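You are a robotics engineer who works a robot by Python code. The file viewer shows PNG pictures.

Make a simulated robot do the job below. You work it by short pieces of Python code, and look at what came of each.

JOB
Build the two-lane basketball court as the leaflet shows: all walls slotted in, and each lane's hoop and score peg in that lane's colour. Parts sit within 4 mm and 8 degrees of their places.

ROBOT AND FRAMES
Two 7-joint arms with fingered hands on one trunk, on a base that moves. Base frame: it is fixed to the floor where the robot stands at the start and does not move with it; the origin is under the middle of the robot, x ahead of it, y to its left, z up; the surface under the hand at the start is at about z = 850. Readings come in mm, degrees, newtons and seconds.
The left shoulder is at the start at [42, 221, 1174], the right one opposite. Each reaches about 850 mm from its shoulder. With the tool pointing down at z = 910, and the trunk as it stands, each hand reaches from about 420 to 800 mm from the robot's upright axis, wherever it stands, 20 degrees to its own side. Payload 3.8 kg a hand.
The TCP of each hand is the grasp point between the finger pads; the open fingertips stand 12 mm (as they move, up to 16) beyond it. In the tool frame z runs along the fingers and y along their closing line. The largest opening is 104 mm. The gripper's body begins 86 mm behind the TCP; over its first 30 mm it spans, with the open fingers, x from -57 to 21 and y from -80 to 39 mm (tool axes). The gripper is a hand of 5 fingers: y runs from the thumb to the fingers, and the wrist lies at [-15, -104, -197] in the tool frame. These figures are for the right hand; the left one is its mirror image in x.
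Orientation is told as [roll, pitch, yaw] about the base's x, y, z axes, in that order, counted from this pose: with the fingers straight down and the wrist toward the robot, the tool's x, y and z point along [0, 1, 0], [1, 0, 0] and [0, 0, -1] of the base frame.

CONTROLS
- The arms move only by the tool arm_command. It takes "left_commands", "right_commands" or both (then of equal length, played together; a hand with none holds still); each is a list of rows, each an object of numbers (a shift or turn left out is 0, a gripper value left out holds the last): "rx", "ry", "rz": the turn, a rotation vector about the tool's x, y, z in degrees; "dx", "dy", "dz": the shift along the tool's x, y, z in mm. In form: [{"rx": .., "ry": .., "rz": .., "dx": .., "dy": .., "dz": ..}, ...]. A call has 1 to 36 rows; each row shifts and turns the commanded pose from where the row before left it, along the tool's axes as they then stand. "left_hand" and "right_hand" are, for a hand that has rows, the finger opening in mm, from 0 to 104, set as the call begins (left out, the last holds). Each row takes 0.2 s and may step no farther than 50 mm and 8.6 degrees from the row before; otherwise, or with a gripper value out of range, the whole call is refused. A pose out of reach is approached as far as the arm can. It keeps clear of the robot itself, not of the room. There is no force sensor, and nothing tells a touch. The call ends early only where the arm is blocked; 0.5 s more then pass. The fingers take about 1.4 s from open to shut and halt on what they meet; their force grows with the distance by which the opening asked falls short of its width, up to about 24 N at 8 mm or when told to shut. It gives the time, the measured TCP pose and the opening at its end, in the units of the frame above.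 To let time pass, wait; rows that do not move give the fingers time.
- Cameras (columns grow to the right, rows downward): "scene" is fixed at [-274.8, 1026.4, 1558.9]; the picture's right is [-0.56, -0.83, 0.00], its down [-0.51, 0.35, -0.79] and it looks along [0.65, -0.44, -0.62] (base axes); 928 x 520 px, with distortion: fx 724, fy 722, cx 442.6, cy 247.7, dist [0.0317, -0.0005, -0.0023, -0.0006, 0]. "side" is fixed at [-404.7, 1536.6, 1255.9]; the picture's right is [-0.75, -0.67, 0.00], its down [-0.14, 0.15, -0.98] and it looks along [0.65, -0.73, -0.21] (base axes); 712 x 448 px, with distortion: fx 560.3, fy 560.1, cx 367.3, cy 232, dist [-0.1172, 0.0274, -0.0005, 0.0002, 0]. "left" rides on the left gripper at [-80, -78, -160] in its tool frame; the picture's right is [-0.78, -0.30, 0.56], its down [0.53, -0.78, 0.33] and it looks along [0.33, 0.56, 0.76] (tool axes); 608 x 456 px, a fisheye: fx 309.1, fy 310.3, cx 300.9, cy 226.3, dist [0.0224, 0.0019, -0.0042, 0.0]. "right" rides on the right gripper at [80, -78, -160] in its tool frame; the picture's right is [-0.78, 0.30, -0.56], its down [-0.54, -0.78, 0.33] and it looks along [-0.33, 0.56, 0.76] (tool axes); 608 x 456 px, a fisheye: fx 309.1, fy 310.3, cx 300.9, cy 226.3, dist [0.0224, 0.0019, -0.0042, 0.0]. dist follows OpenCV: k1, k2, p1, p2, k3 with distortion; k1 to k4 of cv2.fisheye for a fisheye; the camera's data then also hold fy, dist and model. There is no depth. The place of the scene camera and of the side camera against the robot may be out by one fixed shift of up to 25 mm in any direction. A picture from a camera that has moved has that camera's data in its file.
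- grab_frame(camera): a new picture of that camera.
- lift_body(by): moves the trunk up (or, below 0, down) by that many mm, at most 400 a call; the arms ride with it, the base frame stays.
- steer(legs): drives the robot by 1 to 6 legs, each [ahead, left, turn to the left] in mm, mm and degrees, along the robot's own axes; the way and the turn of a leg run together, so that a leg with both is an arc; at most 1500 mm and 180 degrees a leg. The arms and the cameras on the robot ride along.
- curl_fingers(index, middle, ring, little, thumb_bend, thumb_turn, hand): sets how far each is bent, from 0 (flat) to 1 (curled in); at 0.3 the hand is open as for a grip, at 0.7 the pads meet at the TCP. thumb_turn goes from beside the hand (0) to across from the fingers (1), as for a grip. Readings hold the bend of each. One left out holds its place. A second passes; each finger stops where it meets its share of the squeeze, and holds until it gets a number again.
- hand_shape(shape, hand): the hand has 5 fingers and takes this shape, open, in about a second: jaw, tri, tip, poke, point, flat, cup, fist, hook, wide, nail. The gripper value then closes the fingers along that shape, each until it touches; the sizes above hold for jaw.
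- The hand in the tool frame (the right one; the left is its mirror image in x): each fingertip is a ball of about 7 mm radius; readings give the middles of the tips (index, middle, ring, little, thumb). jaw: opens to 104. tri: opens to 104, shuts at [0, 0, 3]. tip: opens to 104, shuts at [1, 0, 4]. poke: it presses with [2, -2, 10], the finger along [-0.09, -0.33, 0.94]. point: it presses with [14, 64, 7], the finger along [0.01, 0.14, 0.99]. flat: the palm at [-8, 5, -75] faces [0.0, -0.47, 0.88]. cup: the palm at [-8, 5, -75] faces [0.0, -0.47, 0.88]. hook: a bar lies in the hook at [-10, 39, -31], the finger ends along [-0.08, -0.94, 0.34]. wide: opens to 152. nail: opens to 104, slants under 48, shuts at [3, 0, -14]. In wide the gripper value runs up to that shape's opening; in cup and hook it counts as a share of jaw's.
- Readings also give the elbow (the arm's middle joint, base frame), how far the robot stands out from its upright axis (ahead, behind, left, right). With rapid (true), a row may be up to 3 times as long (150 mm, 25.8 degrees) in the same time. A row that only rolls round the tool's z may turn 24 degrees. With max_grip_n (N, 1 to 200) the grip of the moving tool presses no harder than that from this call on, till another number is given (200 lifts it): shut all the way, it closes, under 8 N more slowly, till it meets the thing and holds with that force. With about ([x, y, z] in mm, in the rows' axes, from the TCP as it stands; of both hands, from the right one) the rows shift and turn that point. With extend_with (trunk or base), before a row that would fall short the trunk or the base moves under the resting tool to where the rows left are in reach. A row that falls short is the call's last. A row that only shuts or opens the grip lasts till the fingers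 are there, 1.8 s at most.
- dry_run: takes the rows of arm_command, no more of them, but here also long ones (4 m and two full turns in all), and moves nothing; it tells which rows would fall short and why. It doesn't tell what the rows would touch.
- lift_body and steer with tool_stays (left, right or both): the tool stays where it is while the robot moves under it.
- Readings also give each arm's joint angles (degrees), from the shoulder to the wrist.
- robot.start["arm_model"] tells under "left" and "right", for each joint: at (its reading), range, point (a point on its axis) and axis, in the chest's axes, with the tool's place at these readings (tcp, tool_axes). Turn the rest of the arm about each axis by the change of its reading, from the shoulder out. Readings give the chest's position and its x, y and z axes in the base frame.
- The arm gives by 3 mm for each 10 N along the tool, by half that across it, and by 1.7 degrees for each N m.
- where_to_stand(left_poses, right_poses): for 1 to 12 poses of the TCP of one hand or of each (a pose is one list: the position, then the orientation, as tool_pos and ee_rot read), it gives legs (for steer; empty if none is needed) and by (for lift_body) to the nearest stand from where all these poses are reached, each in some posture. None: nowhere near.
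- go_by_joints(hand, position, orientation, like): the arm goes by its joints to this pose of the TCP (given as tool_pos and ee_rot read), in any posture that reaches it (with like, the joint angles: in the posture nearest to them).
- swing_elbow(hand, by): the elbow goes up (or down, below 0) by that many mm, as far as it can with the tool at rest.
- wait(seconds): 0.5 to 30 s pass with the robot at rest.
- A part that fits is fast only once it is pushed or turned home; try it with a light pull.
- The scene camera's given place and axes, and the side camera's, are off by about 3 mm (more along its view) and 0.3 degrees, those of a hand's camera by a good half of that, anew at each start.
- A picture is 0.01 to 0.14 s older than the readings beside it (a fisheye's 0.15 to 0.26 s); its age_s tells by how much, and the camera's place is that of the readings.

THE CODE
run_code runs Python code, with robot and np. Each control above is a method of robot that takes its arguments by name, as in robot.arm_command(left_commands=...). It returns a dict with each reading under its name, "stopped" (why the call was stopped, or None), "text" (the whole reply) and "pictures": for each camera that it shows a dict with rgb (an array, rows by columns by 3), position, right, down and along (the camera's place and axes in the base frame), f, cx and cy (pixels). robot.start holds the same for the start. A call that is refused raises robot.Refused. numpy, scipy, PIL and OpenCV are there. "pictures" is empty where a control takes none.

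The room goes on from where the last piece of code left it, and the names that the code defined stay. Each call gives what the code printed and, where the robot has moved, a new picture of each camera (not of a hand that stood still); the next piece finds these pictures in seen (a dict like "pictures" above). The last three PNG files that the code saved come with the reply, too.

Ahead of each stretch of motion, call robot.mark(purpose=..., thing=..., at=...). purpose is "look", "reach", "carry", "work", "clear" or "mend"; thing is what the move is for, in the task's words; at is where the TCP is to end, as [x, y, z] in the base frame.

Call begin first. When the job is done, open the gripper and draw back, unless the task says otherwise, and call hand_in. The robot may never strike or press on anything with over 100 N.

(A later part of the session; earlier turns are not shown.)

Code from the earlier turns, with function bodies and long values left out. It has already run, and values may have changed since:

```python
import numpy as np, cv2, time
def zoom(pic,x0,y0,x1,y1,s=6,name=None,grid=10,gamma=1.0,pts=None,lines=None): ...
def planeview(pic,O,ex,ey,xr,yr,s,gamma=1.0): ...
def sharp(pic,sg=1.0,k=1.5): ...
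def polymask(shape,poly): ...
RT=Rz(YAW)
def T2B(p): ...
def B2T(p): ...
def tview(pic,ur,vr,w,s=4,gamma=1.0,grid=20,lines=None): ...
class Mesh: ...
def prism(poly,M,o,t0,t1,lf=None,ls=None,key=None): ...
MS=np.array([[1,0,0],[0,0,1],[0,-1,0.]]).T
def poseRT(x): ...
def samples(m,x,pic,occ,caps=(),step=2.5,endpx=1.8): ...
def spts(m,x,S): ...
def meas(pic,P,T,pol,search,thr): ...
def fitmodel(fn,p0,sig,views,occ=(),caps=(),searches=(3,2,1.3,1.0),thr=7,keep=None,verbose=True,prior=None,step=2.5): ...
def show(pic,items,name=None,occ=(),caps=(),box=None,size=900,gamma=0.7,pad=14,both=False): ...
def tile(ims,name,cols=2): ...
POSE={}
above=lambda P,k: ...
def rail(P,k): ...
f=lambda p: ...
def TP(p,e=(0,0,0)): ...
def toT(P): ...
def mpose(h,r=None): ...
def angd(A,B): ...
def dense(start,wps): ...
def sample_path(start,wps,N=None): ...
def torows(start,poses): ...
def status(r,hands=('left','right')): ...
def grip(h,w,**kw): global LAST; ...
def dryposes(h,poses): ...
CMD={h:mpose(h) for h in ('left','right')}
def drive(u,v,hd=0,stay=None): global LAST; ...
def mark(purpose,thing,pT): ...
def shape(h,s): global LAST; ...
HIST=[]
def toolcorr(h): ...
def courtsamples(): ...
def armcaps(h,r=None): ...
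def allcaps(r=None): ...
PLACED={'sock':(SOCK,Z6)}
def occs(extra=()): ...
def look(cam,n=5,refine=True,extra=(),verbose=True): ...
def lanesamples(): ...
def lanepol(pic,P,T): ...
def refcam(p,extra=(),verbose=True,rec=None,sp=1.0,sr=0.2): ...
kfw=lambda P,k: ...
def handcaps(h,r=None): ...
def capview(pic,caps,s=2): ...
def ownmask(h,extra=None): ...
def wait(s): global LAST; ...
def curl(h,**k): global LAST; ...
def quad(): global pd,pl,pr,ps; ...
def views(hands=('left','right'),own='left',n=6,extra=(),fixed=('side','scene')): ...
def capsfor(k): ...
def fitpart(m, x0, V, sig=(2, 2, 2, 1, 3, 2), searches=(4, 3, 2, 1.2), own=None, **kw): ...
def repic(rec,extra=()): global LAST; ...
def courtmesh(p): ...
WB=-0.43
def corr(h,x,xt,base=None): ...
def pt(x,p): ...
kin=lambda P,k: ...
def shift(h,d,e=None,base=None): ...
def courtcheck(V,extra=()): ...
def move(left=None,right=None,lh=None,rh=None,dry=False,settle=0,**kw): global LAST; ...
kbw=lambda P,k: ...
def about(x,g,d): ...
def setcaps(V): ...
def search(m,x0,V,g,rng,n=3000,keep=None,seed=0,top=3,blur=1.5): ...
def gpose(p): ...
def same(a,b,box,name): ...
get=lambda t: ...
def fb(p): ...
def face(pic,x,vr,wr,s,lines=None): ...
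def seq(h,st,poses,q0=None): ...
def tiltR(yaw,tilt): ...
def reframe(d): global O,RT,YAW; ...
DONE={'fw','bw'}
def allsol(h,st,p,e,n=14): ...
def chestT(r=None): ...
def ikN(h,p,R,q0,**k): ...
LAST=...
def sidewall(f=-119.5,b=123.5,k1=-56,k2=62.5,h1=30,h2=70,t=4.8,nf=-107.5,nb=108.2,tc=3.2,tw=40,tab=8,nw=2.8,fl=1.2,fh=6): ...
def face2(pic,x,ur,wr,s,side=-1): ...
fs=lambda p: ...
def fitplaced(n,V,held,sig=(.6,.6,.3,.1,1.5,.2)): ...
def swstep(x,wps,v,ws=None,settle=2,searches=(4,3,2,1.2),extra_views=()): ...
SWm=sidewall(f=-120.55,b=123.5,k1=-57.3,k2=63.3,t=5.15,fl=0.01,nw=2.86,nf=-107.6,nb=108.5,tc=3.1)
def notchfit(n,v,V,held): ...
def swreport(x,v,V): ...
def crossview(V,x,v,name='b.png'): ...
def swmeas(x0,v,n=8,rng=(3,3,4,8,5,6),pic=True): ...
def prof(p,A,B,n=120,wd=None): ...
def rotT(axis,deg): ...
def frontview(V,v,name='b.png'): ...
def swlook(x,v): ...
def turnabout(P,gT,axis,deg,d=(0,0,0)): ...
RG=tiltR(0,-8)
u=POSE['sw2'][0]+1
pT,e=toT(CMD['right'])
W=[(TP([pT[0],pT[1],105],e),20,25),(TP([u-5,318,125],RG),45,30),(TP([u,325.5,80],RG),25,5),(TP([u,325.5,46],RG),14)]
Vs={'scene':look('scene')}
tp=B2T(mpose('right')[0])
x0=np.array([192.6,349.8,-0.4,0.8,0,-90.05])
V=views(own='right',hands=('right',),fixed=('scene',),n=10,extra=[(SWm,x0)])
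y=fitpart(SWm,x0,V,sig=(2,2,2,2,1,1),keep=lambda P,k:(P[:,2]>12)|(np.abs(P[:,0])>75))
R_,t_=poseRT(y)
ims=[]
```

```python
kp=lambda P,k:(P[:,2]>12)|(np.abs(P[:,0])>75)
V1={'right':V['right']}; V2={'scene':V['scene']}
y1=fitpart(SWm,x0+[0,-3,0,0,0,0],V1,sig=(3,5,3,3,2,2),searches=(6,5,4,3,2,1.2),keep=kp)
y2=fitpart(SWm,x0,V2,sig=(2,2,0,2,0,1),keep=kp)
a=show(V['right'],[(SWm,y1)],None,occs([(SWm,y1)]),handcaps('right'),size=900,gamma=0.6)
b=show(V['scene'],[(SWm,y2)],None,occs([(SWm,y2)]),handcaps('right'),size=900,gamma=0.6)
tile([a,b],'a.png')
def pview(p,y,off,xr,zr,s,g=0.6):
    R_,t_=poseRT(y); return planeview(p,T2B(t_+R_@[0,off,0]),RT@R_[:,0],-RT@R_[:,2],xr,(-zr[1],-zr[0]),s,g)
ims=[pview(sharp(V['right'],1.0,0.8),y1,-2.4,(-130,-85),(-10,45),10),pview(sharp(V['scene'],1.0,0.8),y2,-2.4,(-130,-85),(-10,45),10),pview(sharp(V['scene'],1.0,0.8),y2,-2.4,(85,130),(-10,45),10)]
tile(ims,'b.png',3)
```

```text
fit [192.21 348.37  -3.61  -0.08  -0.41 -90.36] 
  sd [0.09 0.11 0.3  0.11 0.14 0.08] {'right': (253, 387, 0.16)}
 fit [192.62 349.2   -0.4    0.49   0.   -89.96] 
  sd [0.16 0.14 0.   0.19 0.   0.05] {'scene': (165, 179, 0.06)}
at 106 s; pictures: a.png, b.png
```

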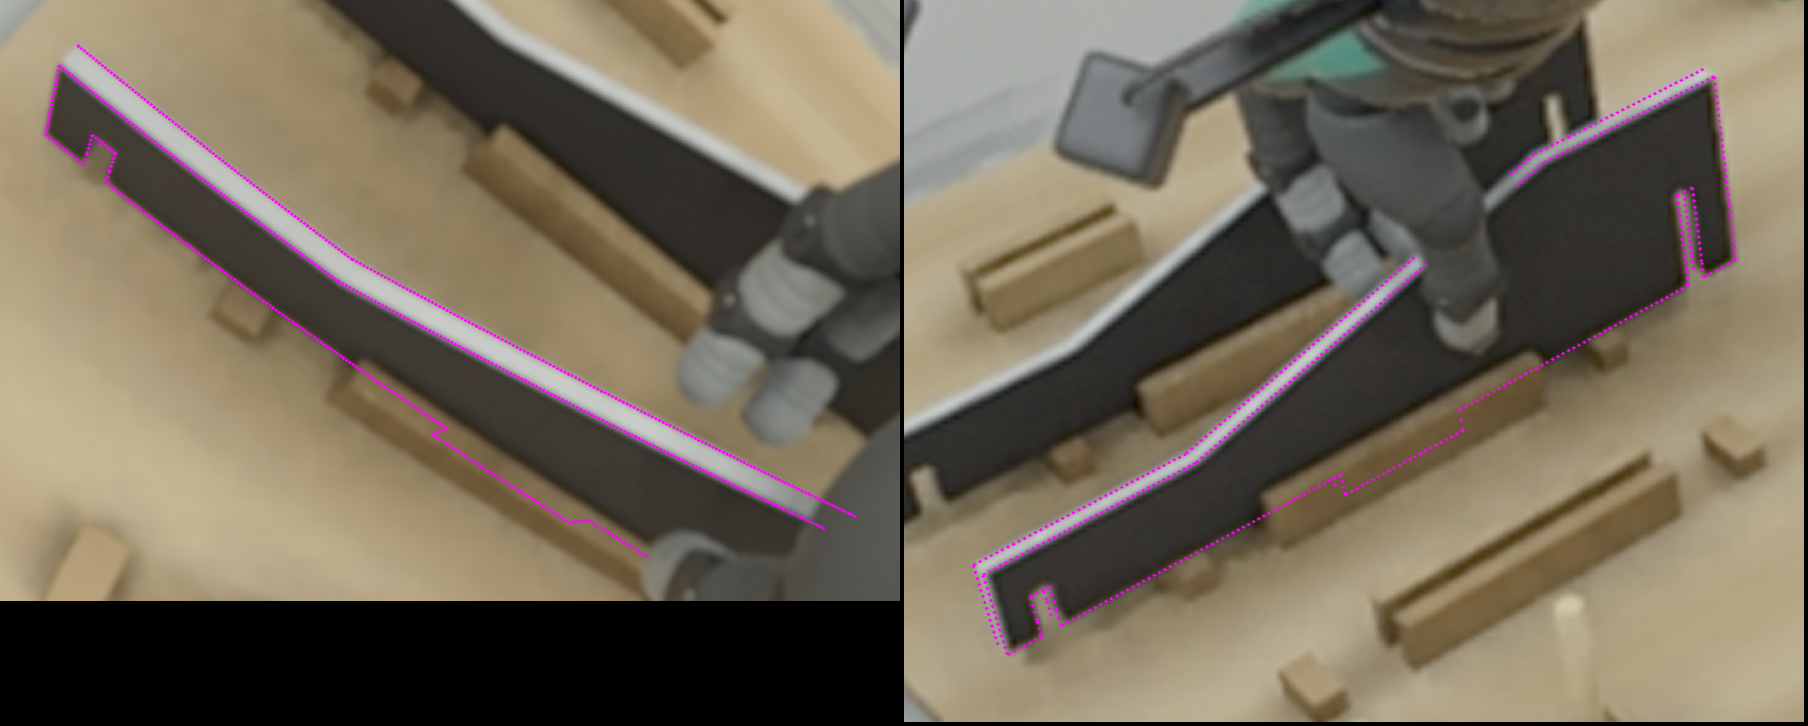

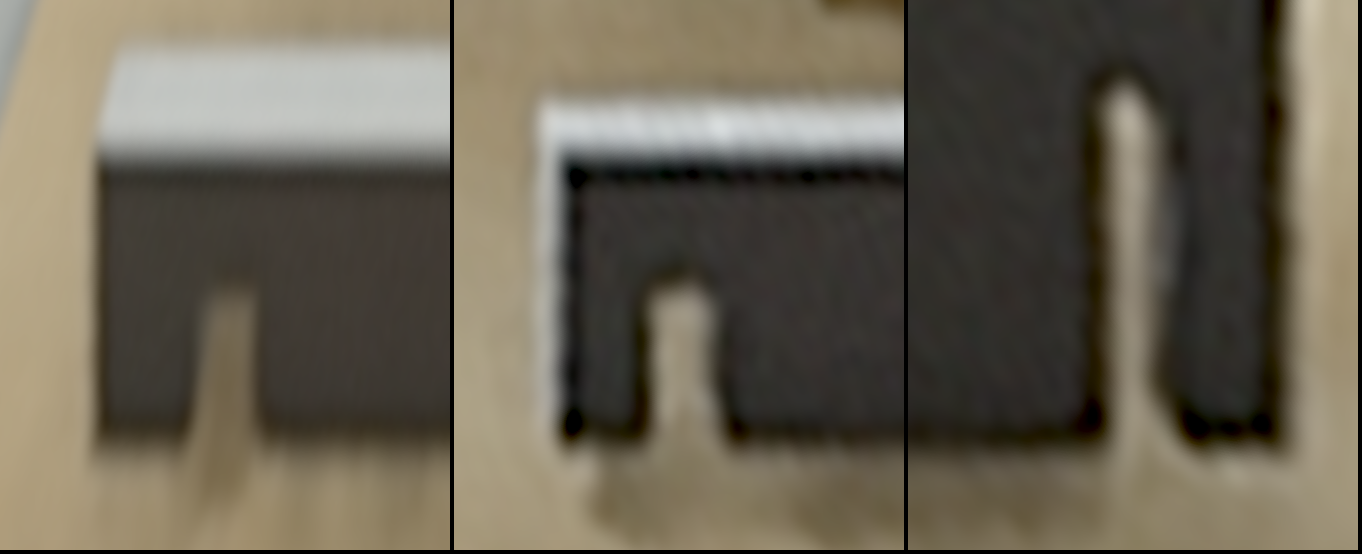

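```python
print([(i,h['r']['time_s']) for i,h in enumerate(HIST)][-7:])
i61=[i for i,h in enumerate(HIST) if abs(h['r']['time_s']-100.9)<0.05][0]
sv=PLACED.pop('sw3')
p=repic(HIST[i61],extra=[sv]); p['mask']=ownmask('right'); p['caps']=[]
import ast
def fn(q): return sidewall(f=q[3],k1=q[4],k2=q[5],h1=q[6],t=q[7]), np.array([0.4,q[0],WB,q[1],0,q[2]])
q=fitmodel(fn,np.array([-155.3,0,0,-119.5,-56,62.5,30,4.8]),(0.3,0.5,0.2,1,2,2,0.5,0.5),{'right':p},occs(),None,searches=(2,1.2,1.0),keep=lambda P,k:P[:,2]>-0.1)
PLACED['sw3']=sv
# the scene camera on the two rack walls
for nm,xx in (('sw2',y2),('sw1',np.array([258.54,349.47,-0.4,1.2,0,-89.8]))):
    k_=PLACED.pop('sw1') if nm=='sw1' else None
    def fn2(q): return sidewall(f=q[4],k1=q[5],k2=q[6],b=q[7],h1=q[8],h2=q[9],t=q[10]), np.array([q[0],q[1],-0.43,q[2],0,q[3]])
    setcaps(V2)
    q2=fitmodel(fn2,np.r_[xx[0],xx[1],xx[3],xx[5],-119.5,-56,62.5,123.5,30,70,4.8],(2,2,2,1,2,3,3,2,1,1,0.5),V2,occs([(SWm,y2)] if nm=='sw1' else []),None,searches=(2,1.2,1.0),keep=kp)
    if k_: PLACED['sw1']=k_
```

```text
[(56, 93.9), (57, 95.0), (58, 96.0), (59, 97.7), (60, 99.4), (61, 100.9), (62, 106.5)]
 fit [-155.39    0.11   -0.06 -120.48  -56.34   62.65   30.01    5.04] 
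  sd [0.23 0.29 0.06 0.2  0.36 1.62 0.37 0.04] {'right': (197, 398, 0.06)}
 fit [ 192.58  349.37    0.17  -90.05 -119.55  -56.32   63.41  123.44   29.86   69.85    5.26] 
  sd [0.17 0.23 0.48 0.08 0.27 0.56 0.82 0.27 0.3  0.52 0.12] {'scene': (169, 179, 0.04)}
 fit [ 259.03  349.07    1.1   -89.93 -119.85  -56.59   62.53  122.94   30.18   69.99    5.2 ] 
  sd [0.42 0.28 0.99 0.21 0.32 0.73 2.65 0.66 0.46 0.88 0.17] {'scene': (98, 107, 0.03)}
at 106 s; pictures: none, as the robot has not moved
```

```python
def sidewall(f=-120.1,b=123.4,k1=-56.2,k2=63,h1=30,h2=70,t=5.05,nf=-107.5,nb=108.2,tc=3.2,tw=40,tab=8,nw=2.9,fl=0.9,fh=6,n1=16.2,n2=36.8):
    P=[(f,0),(nf-nw-fl,0),(nf-nw,fh),(nf-nw,n1),(nf+nw,n1),(nf+nw,fh),(nf+nw+fl,0),(tc-tw/2,0),(tc-tw/2,-tab),(tc+tw/2,-tab),(tc+tw/2,0),(nb-nw-fl,0),(nb-nw,fh),(nb-nw,n2),(nb+nw,n2),(nb+nw,fh),(nb+nw+fl,0),(b,0),(b,h2),(k2,h2),(k1,h1),(f,h1)]
    return prism(P,MS,[0,0,0],-t/2,t/2,0,1,key='sidewall3')
SWm=sidewall()
for k in ('sw1','sw3'): PLACED[k]=(SWm,PLACED[k][1])
x=np.array([192.6,349.3,-0.4,0.3,0,-90.0])
xh=np.array([0,0,86,0,0,0.])
W=[(corr('right',x,x+[0,0,22,0,0,0]),9,3),(corr('right',x,x+[0,0,92,0,0,0]),25,25),(corr('right',x,[60,120,100,0,0,-30]),35,40),(corr('right',x,xh),25)]
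move(right=W,dry=True)
print(toT(W[-1][0]))
```

```text
20 rows; every row is in reach
right fingertips at the last pose, as now bent (base frame): [[366.0, 457.0, 996.0], [384.0, 460.0, 1000.0], [396.0, 435.0, 1062.0], [407.0, 436.0, 1068.0], [382.0, 418.0, 1000.0]]
(array([ 23.8 ,   1.43, 132.39]), array([-8. ,  0.3, 90. ]))
at 106 s; pictures: scene, side
```

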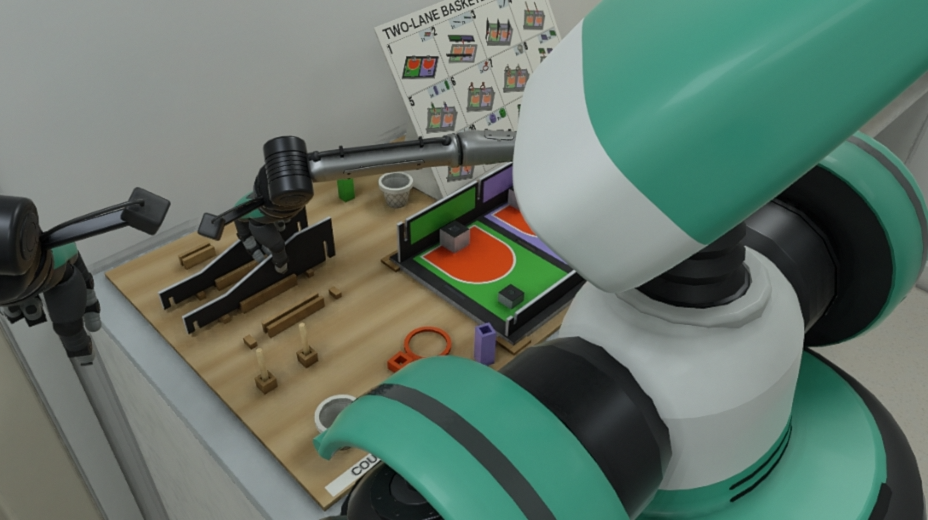

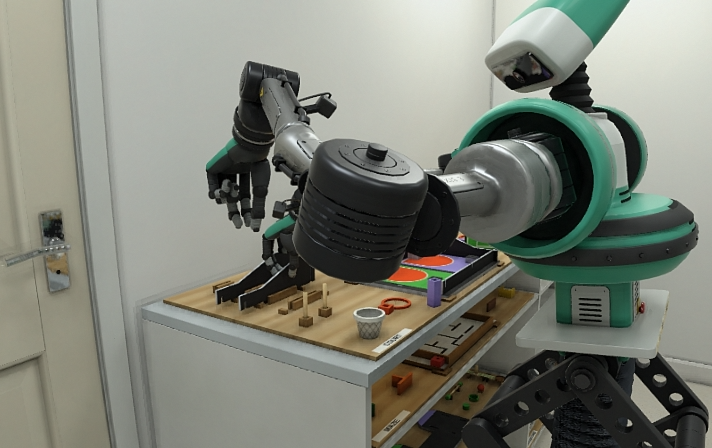

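```python
mark('reach','second side wall',[193.6,325.5,46])
r=curl('right',index=.70,middle=.70,thumb_bend=.70)
```

```text
curl 107.7 2.6 [[6.9, 6.7, 3.9], [-9.9, 7.0, 2.7], [-24.9, -7.0, -55.5], [-37.3, -8.2, -60.9], [-0.2, -10.3, 2.6]] [0.7, 0.7, 0.95, 0.96, 0.68, 1.0]
at 108 s; pictures: scene, right, side
```

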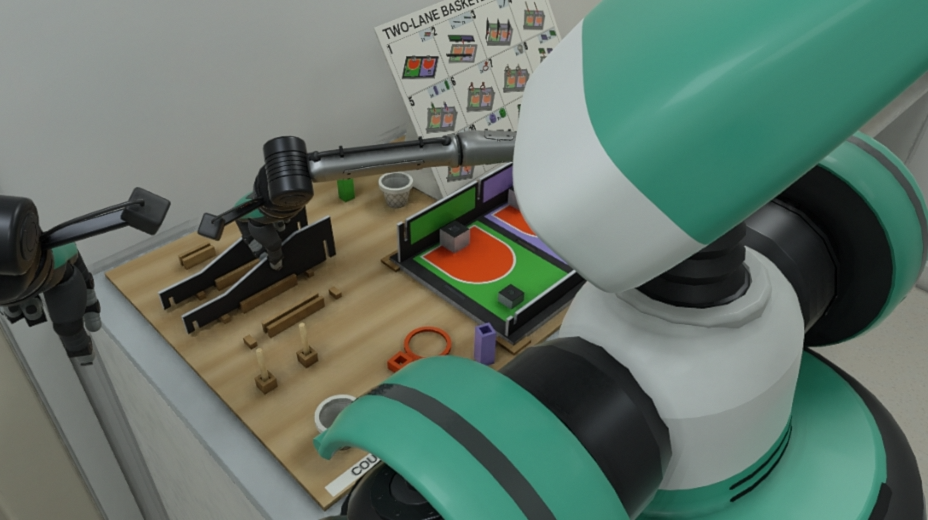

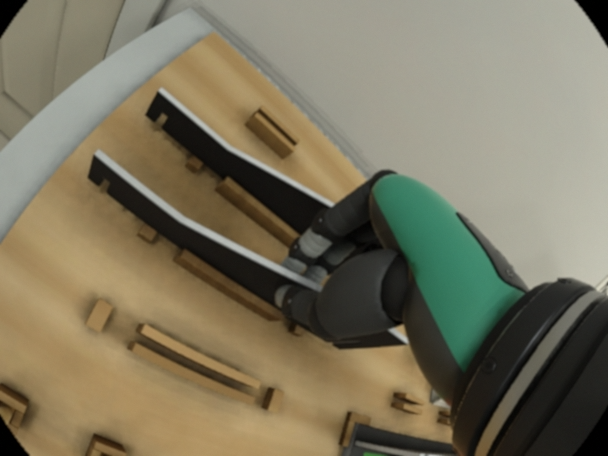

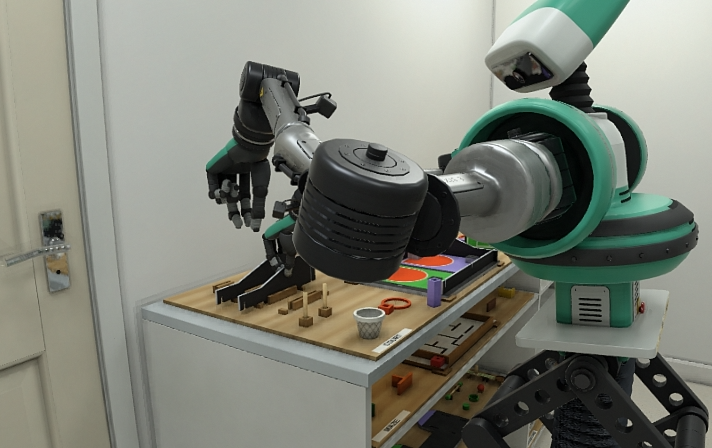

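```python
mark('carry','second side wall',toT(W[-1][0])[0])
r=move(right=[W[0],(corr('right',x,x+[0,0,40,0,0,0]),18)],settle=1)
xl=x+[0,0,40,0,0,0]
V=views(own='right',hands=('right',),fixed=('scene',),n=4,extra=[(SWm,xl)])
tp=B2T(mpose('right')[0])
xs=search(SWm,xl,V,tp-[0,0,3],(3,3,4,5,8,8),n=2000); y=fitpart(SWm,xs,V,sig=(3,3,3,4,4,4))
tile([show(V[k],[(SWm,y)],None,occs([(SWm,y)]),handcaps('right'),size=800,gamma=0.6) for k in V],'a.png')
print(LAST['right_fingertips'])
```

```text
6 rows t 109.2 stopped None chest [-120.8, 687.1, 1178.4] base [-123.5, 686.4, 10.0]
  right T [195.2 324.8  85.9] [-8.  -0.1  0. ] off cmd [ 1.4 -0.7 -0.1] [-0.  -0.1  0. ] open 5.7 q [88, 14, -81, 76, 44, -82, 59]
  elbows [[-98.0, 67.0, 263.0]]
 search [(np.float64(9.5), [0.4, -5.3, 1.5, 3.1, 6.4, -18.3]), (np.float64(3.9), [-3.5, -3.5, 6.0, 7.0, 12.1, -7.1])]
 fit [ 200.48  346.77   37.78   -6.61   -0.68 -111.33] 
  sd [0.07 0.07 0.1  0.06 0.08 0.05] {'right': (366, 486, 0.11), 'scene': (104, 242, 0.38)}
[[6.0, 11.7, 5.8], [-10.7, 7.2, 3.7], [-24.9, -7.0, -55.5], [-37.3, -8.2, -60.9], [-2.1, -8.2, 3.4]]
at 109 s; pictures: scene, right, side, a.png
```

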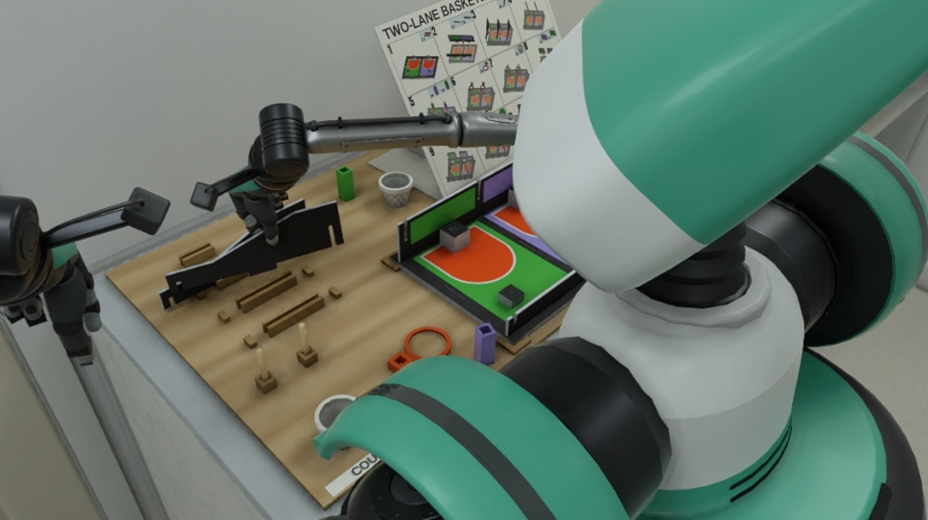

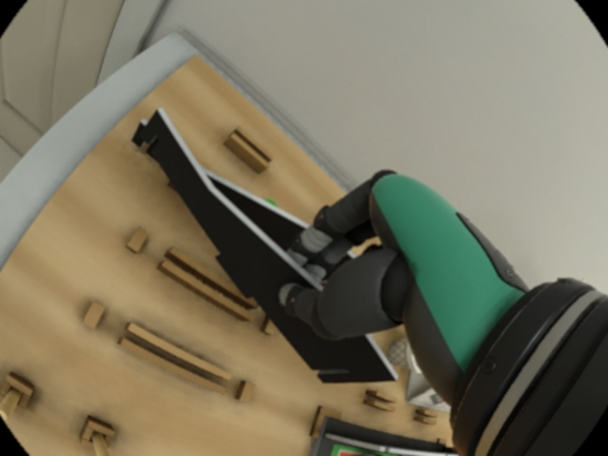

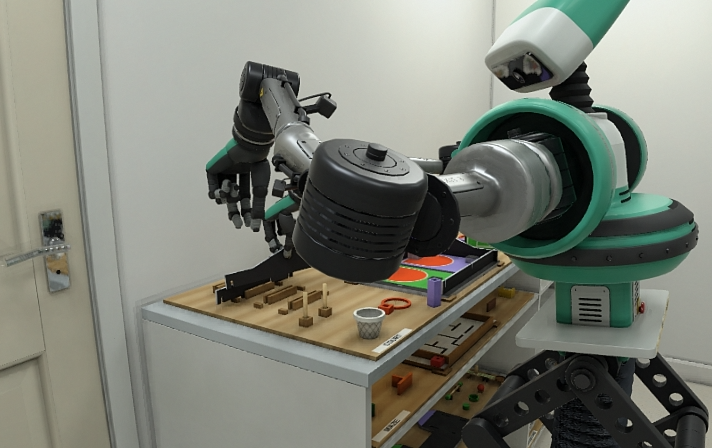

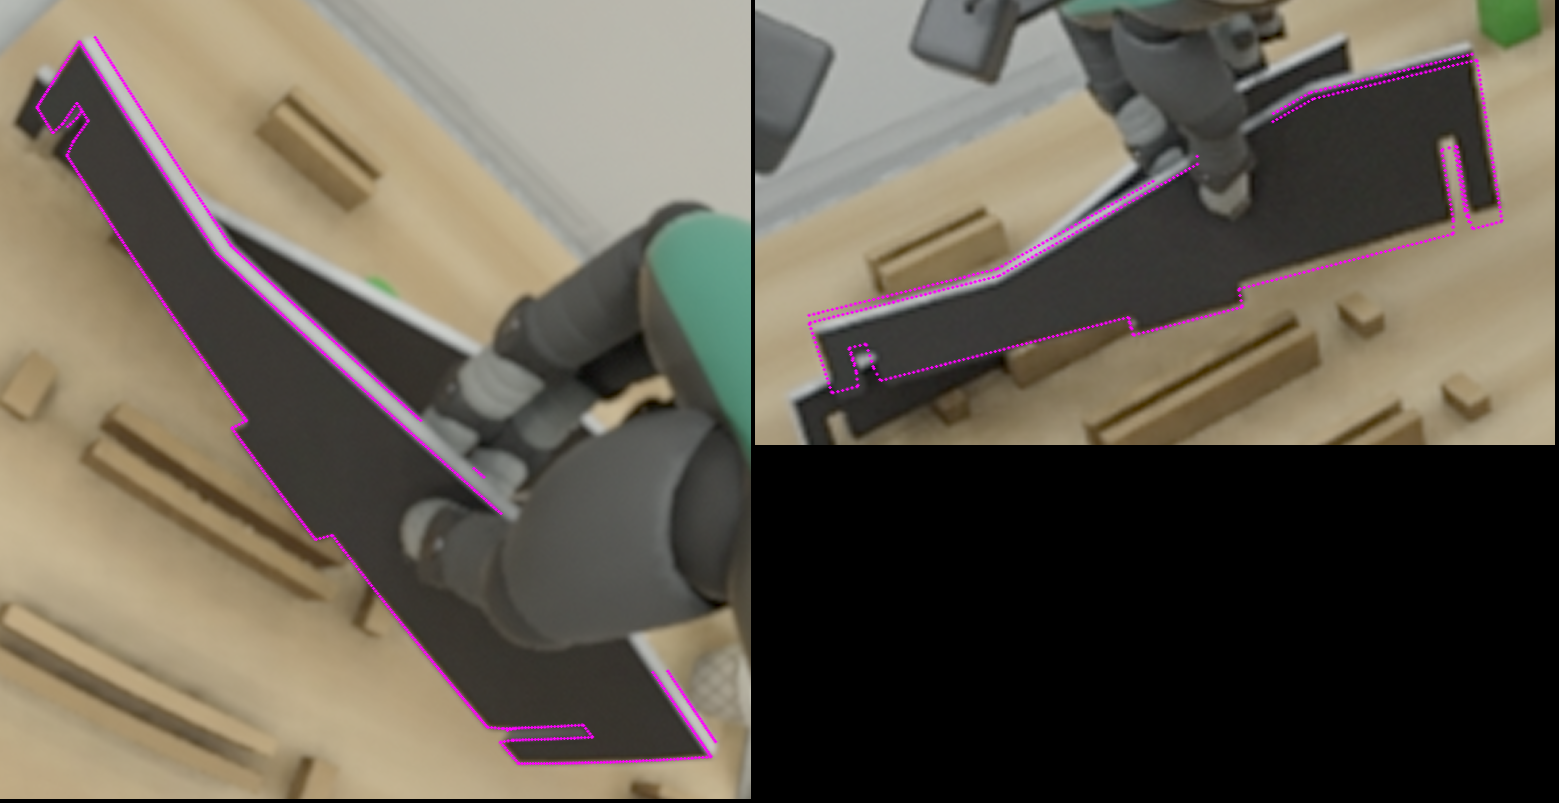

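```python
mark('mend','second side wall',tp)
r=curl('right',index=.70,middle=.70,thumb_bend=.70)
def swfind(xl,rng=(3,3,4,8,5,25),n=4,fixed=('scene',),pic=True):
    V=views(own='right',hands=('right',),fixed=fixed,n=n,extra=[(SWm,xl)])
    tp=B2T(mpose('right')[0]); ys={}
    xs=search(SWm,xl,{'right':V['right']},tp-[0,0,3],rng,n=3000); y=fitpart(SWm,xs,{'right':V['right']},sig=(3,3,3,4,4,4)); ys['right']=y
    for k in fixed:
        ys[k]=fitpart(SWm,y,{k:V[k]},sig=(1,1,1,2,1,4),searches=(5,4,3,2,1.2))
    if pic: tile([show(V[k],[(SWm,y)],None,occs([(SWm,y)]),handcaps('right'),size=800,gamma=0.6) for k in V],'a.png')
    return y,V
y,V=swfind(xl)
```

```text
curl 110.1 2.5 [[7.2, 5.5, 4.1], [-10.4, 7.5, 3.8], [-24.9, -7.0, -55.5], [-37.3, -8.2, -60.9], [-1.1, -9.9, 3.0]] [0.7, 0.7, 0.95, 0.96, 0.69, 1.0]
 search [(np.float64(6.2), [1.0, 3.3, -5.5, -0.6, 5.4, 1.6]), (np.float64(6.1), [0.5, 0.0, -1.8, 1.9, 6.1, 3.4])]
 fit [187.4  350.02  39.96  -4.48   6.02 -85.03] 
  sd [0.08 0.08 0.27 0.08 0.14 0.07] {'right': (272, 465, 0.13)}
 fit [189.37 350.76  42.78  -3.24   4.76 -87.28] 
  sd [0.65 0.33 0.57 0.16 0.11 0.12] {'scene': (230, 236, 0.13)}
at 110 s; pictures: scene, right, side, a.png
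```

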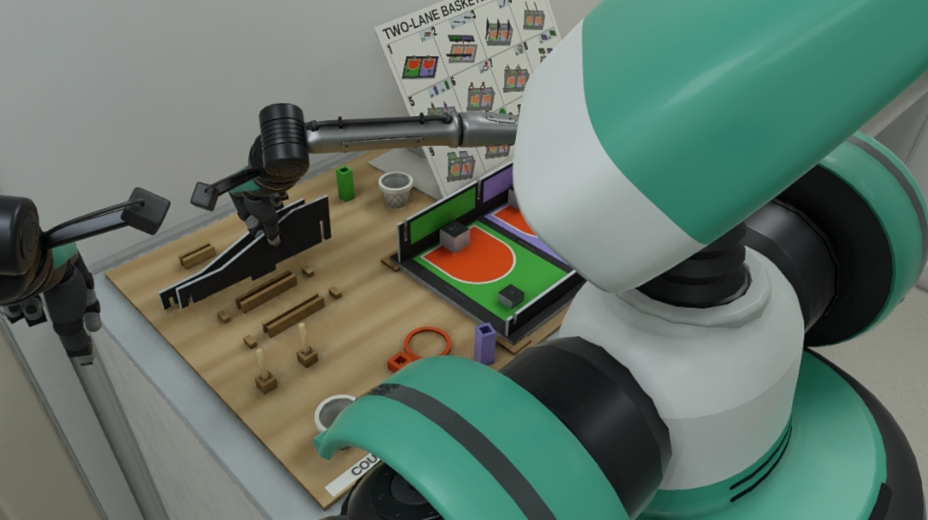

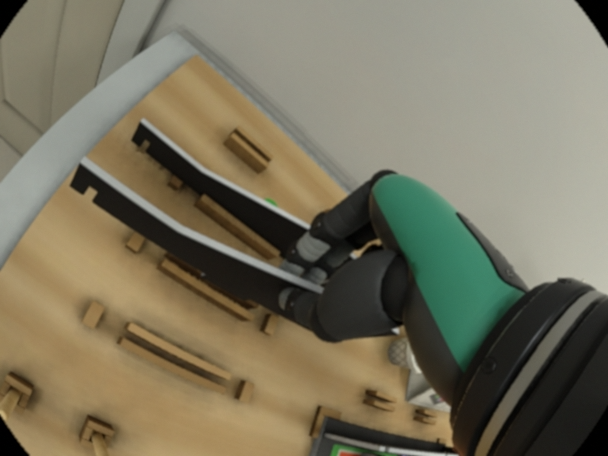

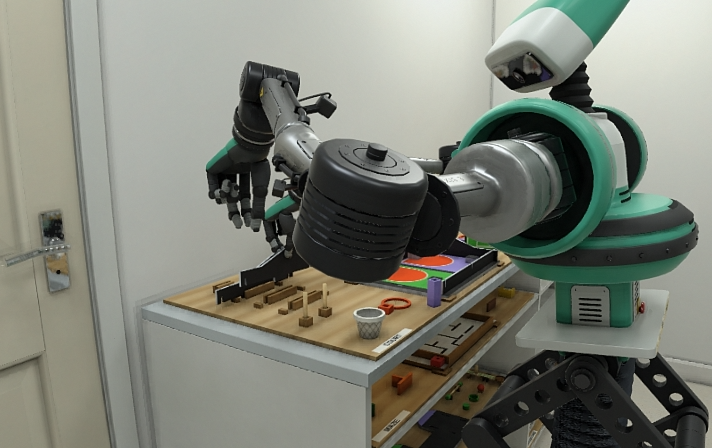

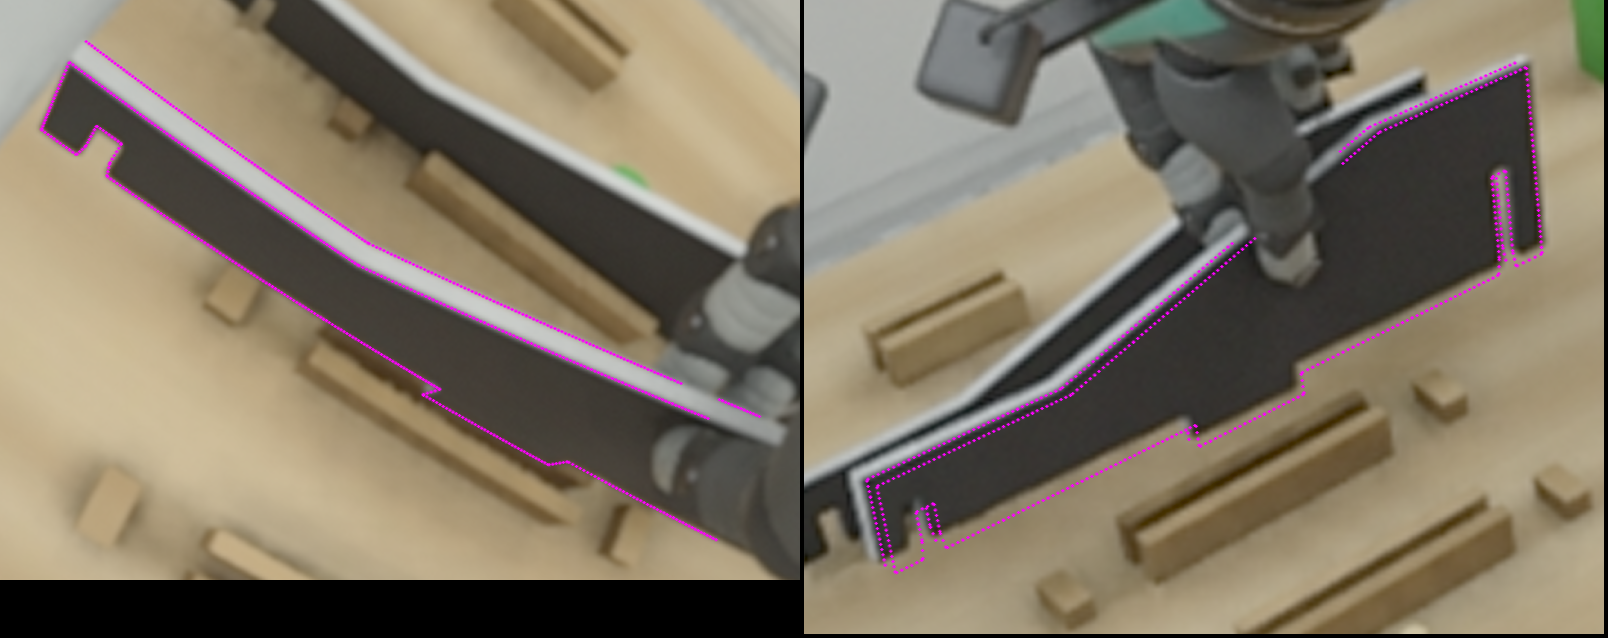

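```python
x=np.array([188.3,350.4,41.5,-3.8,5.3,-86])
xh=np.array([0,0,88,0,0,0.])
W=[(corr('right',x,[188,350,100,-2,3,-86]),22,25),(corr('right',x,[60,120,104,0,0,-30]),32,40),(corr('right',x,xh),20)]
print(toT(W[-1][0]))
mark('carry','second side wall',toT(W[-1][0])[0])
r=move(right=W,settle=3)
print(LAST['right_fingertips'])
y,V=swfind(xh,n=6)
```

```text
(array([ 21.  ,   0.64, 134.78]), array([-13.02,  -4.16,  86.01]))
21 rows t 114.4 stopped None chest [-123.0, 686.4, 1179.4] base [-123.5, 686.4, 10.0]
  right T [ 21.1   1.  136.2] [-13.1  -4.   86.1] off cmd [0.1 0.4 1.4] [-0.1  0.2  0.1] open 2.7 q [75, 86, -64, 103, 125, -70, -79]
  elbows [[-336.0, -180.0, 301.0]]
[[6.7, 7.4, 3.8], [-10.4, 7.5, 3.8], [-24.9, -7.0, -55.5], [-37.3, -8.2, -60.9], [-0.8, -9.0, 3.2]]
 cam refit [-0.43  2.25  0.45 -0.   -0.25 -0.08] 184 of 245 med px 0.07
 search [(np.float64(7.6), [-1.7, 1.6, -0.3, 1.0, -4.7, -6.1]), (np.float64(7.6), [-0.9, 1.7, -0.2, 0.5, -4.0, -5.9])]
 fit [ 2.7   4.04 86.69  0.74 -2.98 -5.13] 
  sd [0.07 0.08 0.18 0.05 0.09 0.06] {'right': (334, 469, 0.05)}
 fit [ 2.6   2.96 87.49 -0.27 -3.35 -4.31] 
  sd [0.81 0.74 0.62 0.33 0.5  0.51] {'scene': (56, 179, 0.15)}
at 114 s; pictures: scene, right, side, a.png
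```

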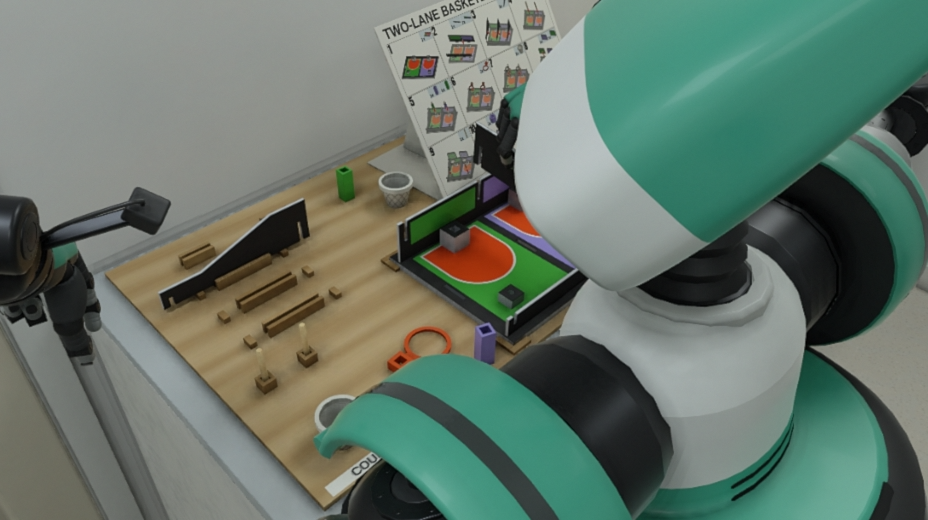

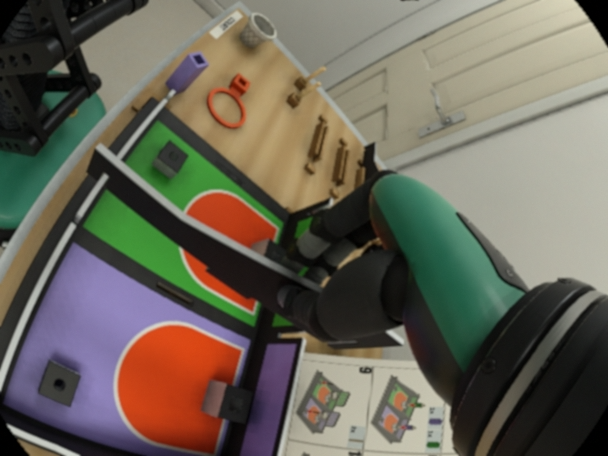

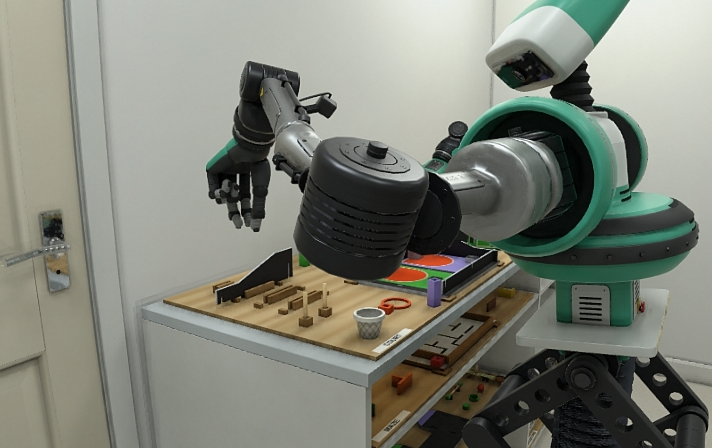

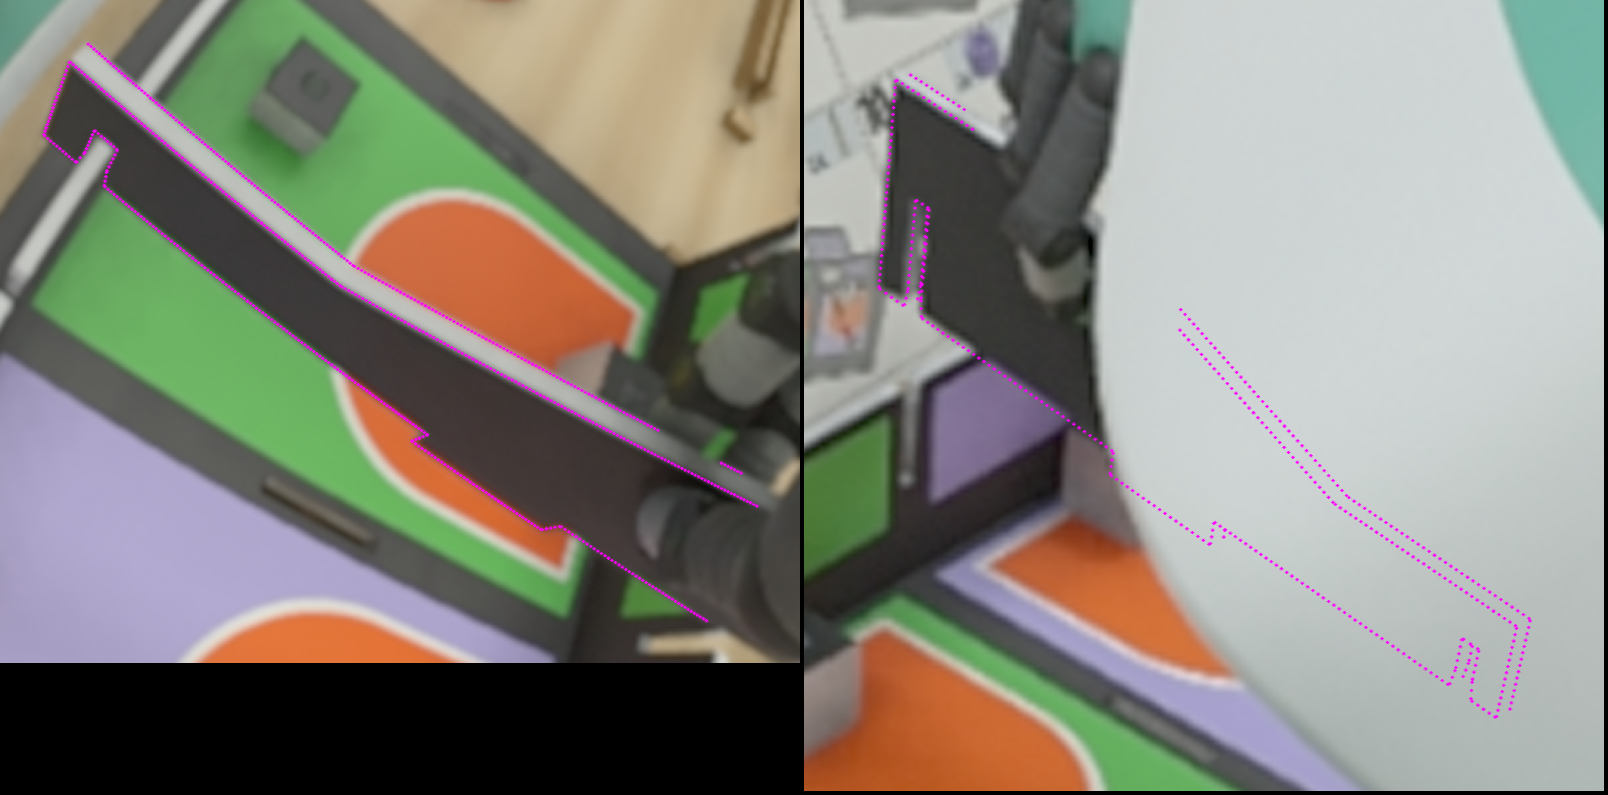

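```python
def headmask(p):
    return polymask((520,928),[np.array([[513,100],[513,180],[522,220],[545,252],[580,275],[590,300],[560,330],[560,520],[928,520],[928,0],[560,0]])])
courtcheck(V,[(SWm,y)])
for k in ('right','scene'):
    print(k,'bw',notchfit('bw',0,{k:V[k]},(SWm,y)), 'fw',notchfit('fw',0,{k:V[k]},(SWm,y)) if k=='right' else None)
print(PLACED['bw'][1],PLACED['fw'][1])
p=V['right']
tile([tview(p,(-120,-95),(-15,15),29.6,s=16,gamma=0.7,grid=5),tview(p,(95,120),(-15,15),69.6,s=16,gamma=0.7,grid=5),tview(p,(-25,30),(-15,15),-0.4,s=10,gamma=0.5,grid=5)],'b.png',3)
```

```text
 court shift [ 0.   -0.01  0.  ] {'right': 186, 'scene': 137}
right bw [108.58  -0.57  -0.2 ] fw [-107.23    0.07    1.13]
scene bw [110.25  -0.65   0.02] fw None
[108.4    0.    -0.43   0.     0.     0.  ] [-107.5     0.     -0.43    0.      0.      0.  ]
at 114 s; pictures: b.png
```

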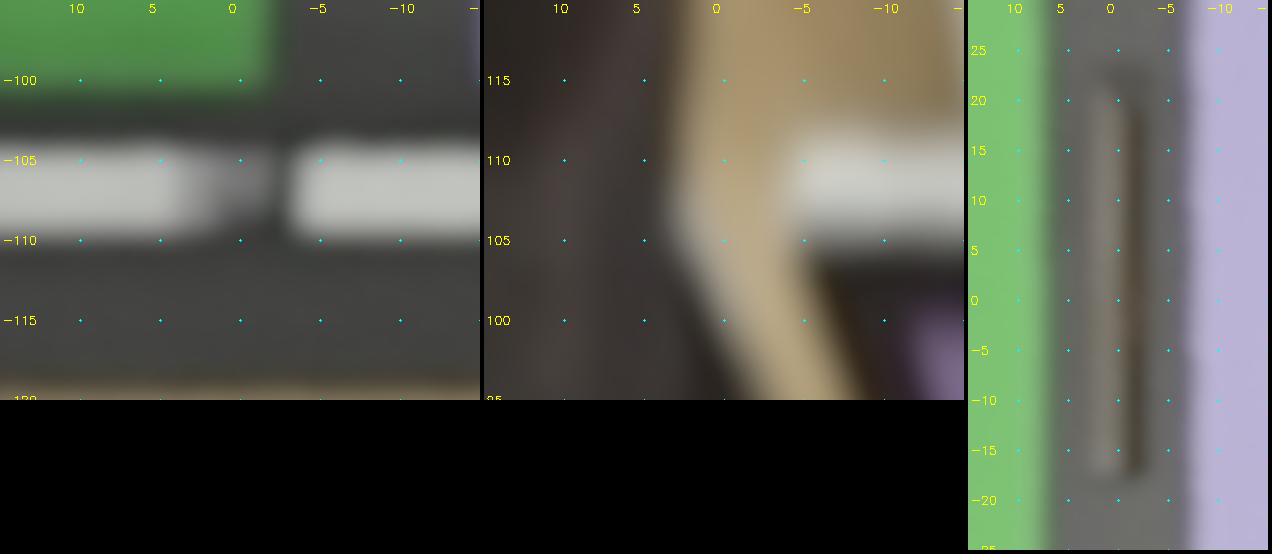

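```python
HM=polymask((520,928),[[511,90],[511,180],[520,222],[545,256],[578,279],[585,300],[555,330],[555,520],[928,520],[928,0],[560,0]])
def swst(xt,v,rng=None,n=8,pic=True):
    xt=np.array(xt,float)
    V=views(own='right',hands=('right',),fixed=('scene',),n=n,extra=[(SWm,xt)]); V['scene']['mask']=HM
    kp=(lambda P,k:P[:,2]>-0.1) if xt[2]<9 else None
    x0=xt if rng is None else search(SWm,xt,{'right':V['right']},B2T(mpose('right')[0])-[0,0,3],rng,n=1500)
    y1=fitpart(SWm,x0,{'right':V['right']},sig=(2,2,2,2,2,2),keep=kp)
    y=fitpart(SWm,y1,V,sig=(2,2,2,2,2,2),keep=kp,searches=(2,1.3,1.0))
    swreport(y,v,{'right':V['right']}); print('  mono back',np.round(pt(y1,[108.5,0,0]),2),'front',np.round(pt(y1,[-107.5,0,0]),2),LAST['right_fingertips'])
    if pic: tile([show(V[k],[(SWm,y)],None,occs([(SWm,y)]),handcaps('right'),size=850,gamma=0.6) for k in V],'a.png')
    return y,V
x=y
xt=[0.35,-0.3,74,0,0,-0.15]
P=corr('right',x,xt); mark('carry','second side wall',toT(P)[0])
r=move(right=[(P,5)],settle=3)
y,V=swst(xt,0,rng=(2,2,2,3,3,4))
```

```text
7 rows t 115.9 stopped None chest [-122.9, 686.4, 1179.4] base [-123.5, 686.4, 10.0]
  right T [ 21.    0.  121.4] [-10.   -3.4  90.8] off cmd [-0.4  1.5  0.3] [0.  0.1 0. ] open 2.7 q [74, 82, -65, 98, 125, -76, -82]
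  elbows [[-318.0, -174.0, 290.0]]
 cam refit [-1.28  1.99  1.3   0.03 -0.21 -0.02] 184 of 238 med px 0.06
 search [(np.float64(7.5), [-1.3, 1.6, -2.3, -0.4, -1.0, -0.9]), (np.float64(7.5), [-0.4, 0.6, 0.2, -0.6, 0.2, -0.1])]
 fit [-0.46  0.74 73.77  0.1   0.09 -0.08] 
  sd [0.07 0.08 0.18 0.05 0.09 0.06] {'right': (335, 468, 0.06)}
 fit [-0.38  0.61 74.09  0.11  0.21  0.01] 
  sd [0.06 0.07 0.16 0.04 0.08 0.05] {'right': (338, 471, 0.06), 'scene': (58, 180, 0.28)}
  back notch [108.12   0.62  73.69] [108.25   0.56 108.69] wall [108.57  -0.42  -0.14] | front notch [-107.98    0.6    74.48] wall [-107.08    0.18    0.63] | tab [ 2.69  0.63 66.08]
  mono back [108.04   0.6   73.61] front [-107.96    0.89   73.94] [[6.7, 7.4, 3.8], [-10.4, 7.5, 3.8], [-24.9, -7.0, -55.5], [-37.3, -8.2, -60.9], [-0.8, -9.0, 3.2]]
at 116 s; pictures: scene, right, side, a.png
```

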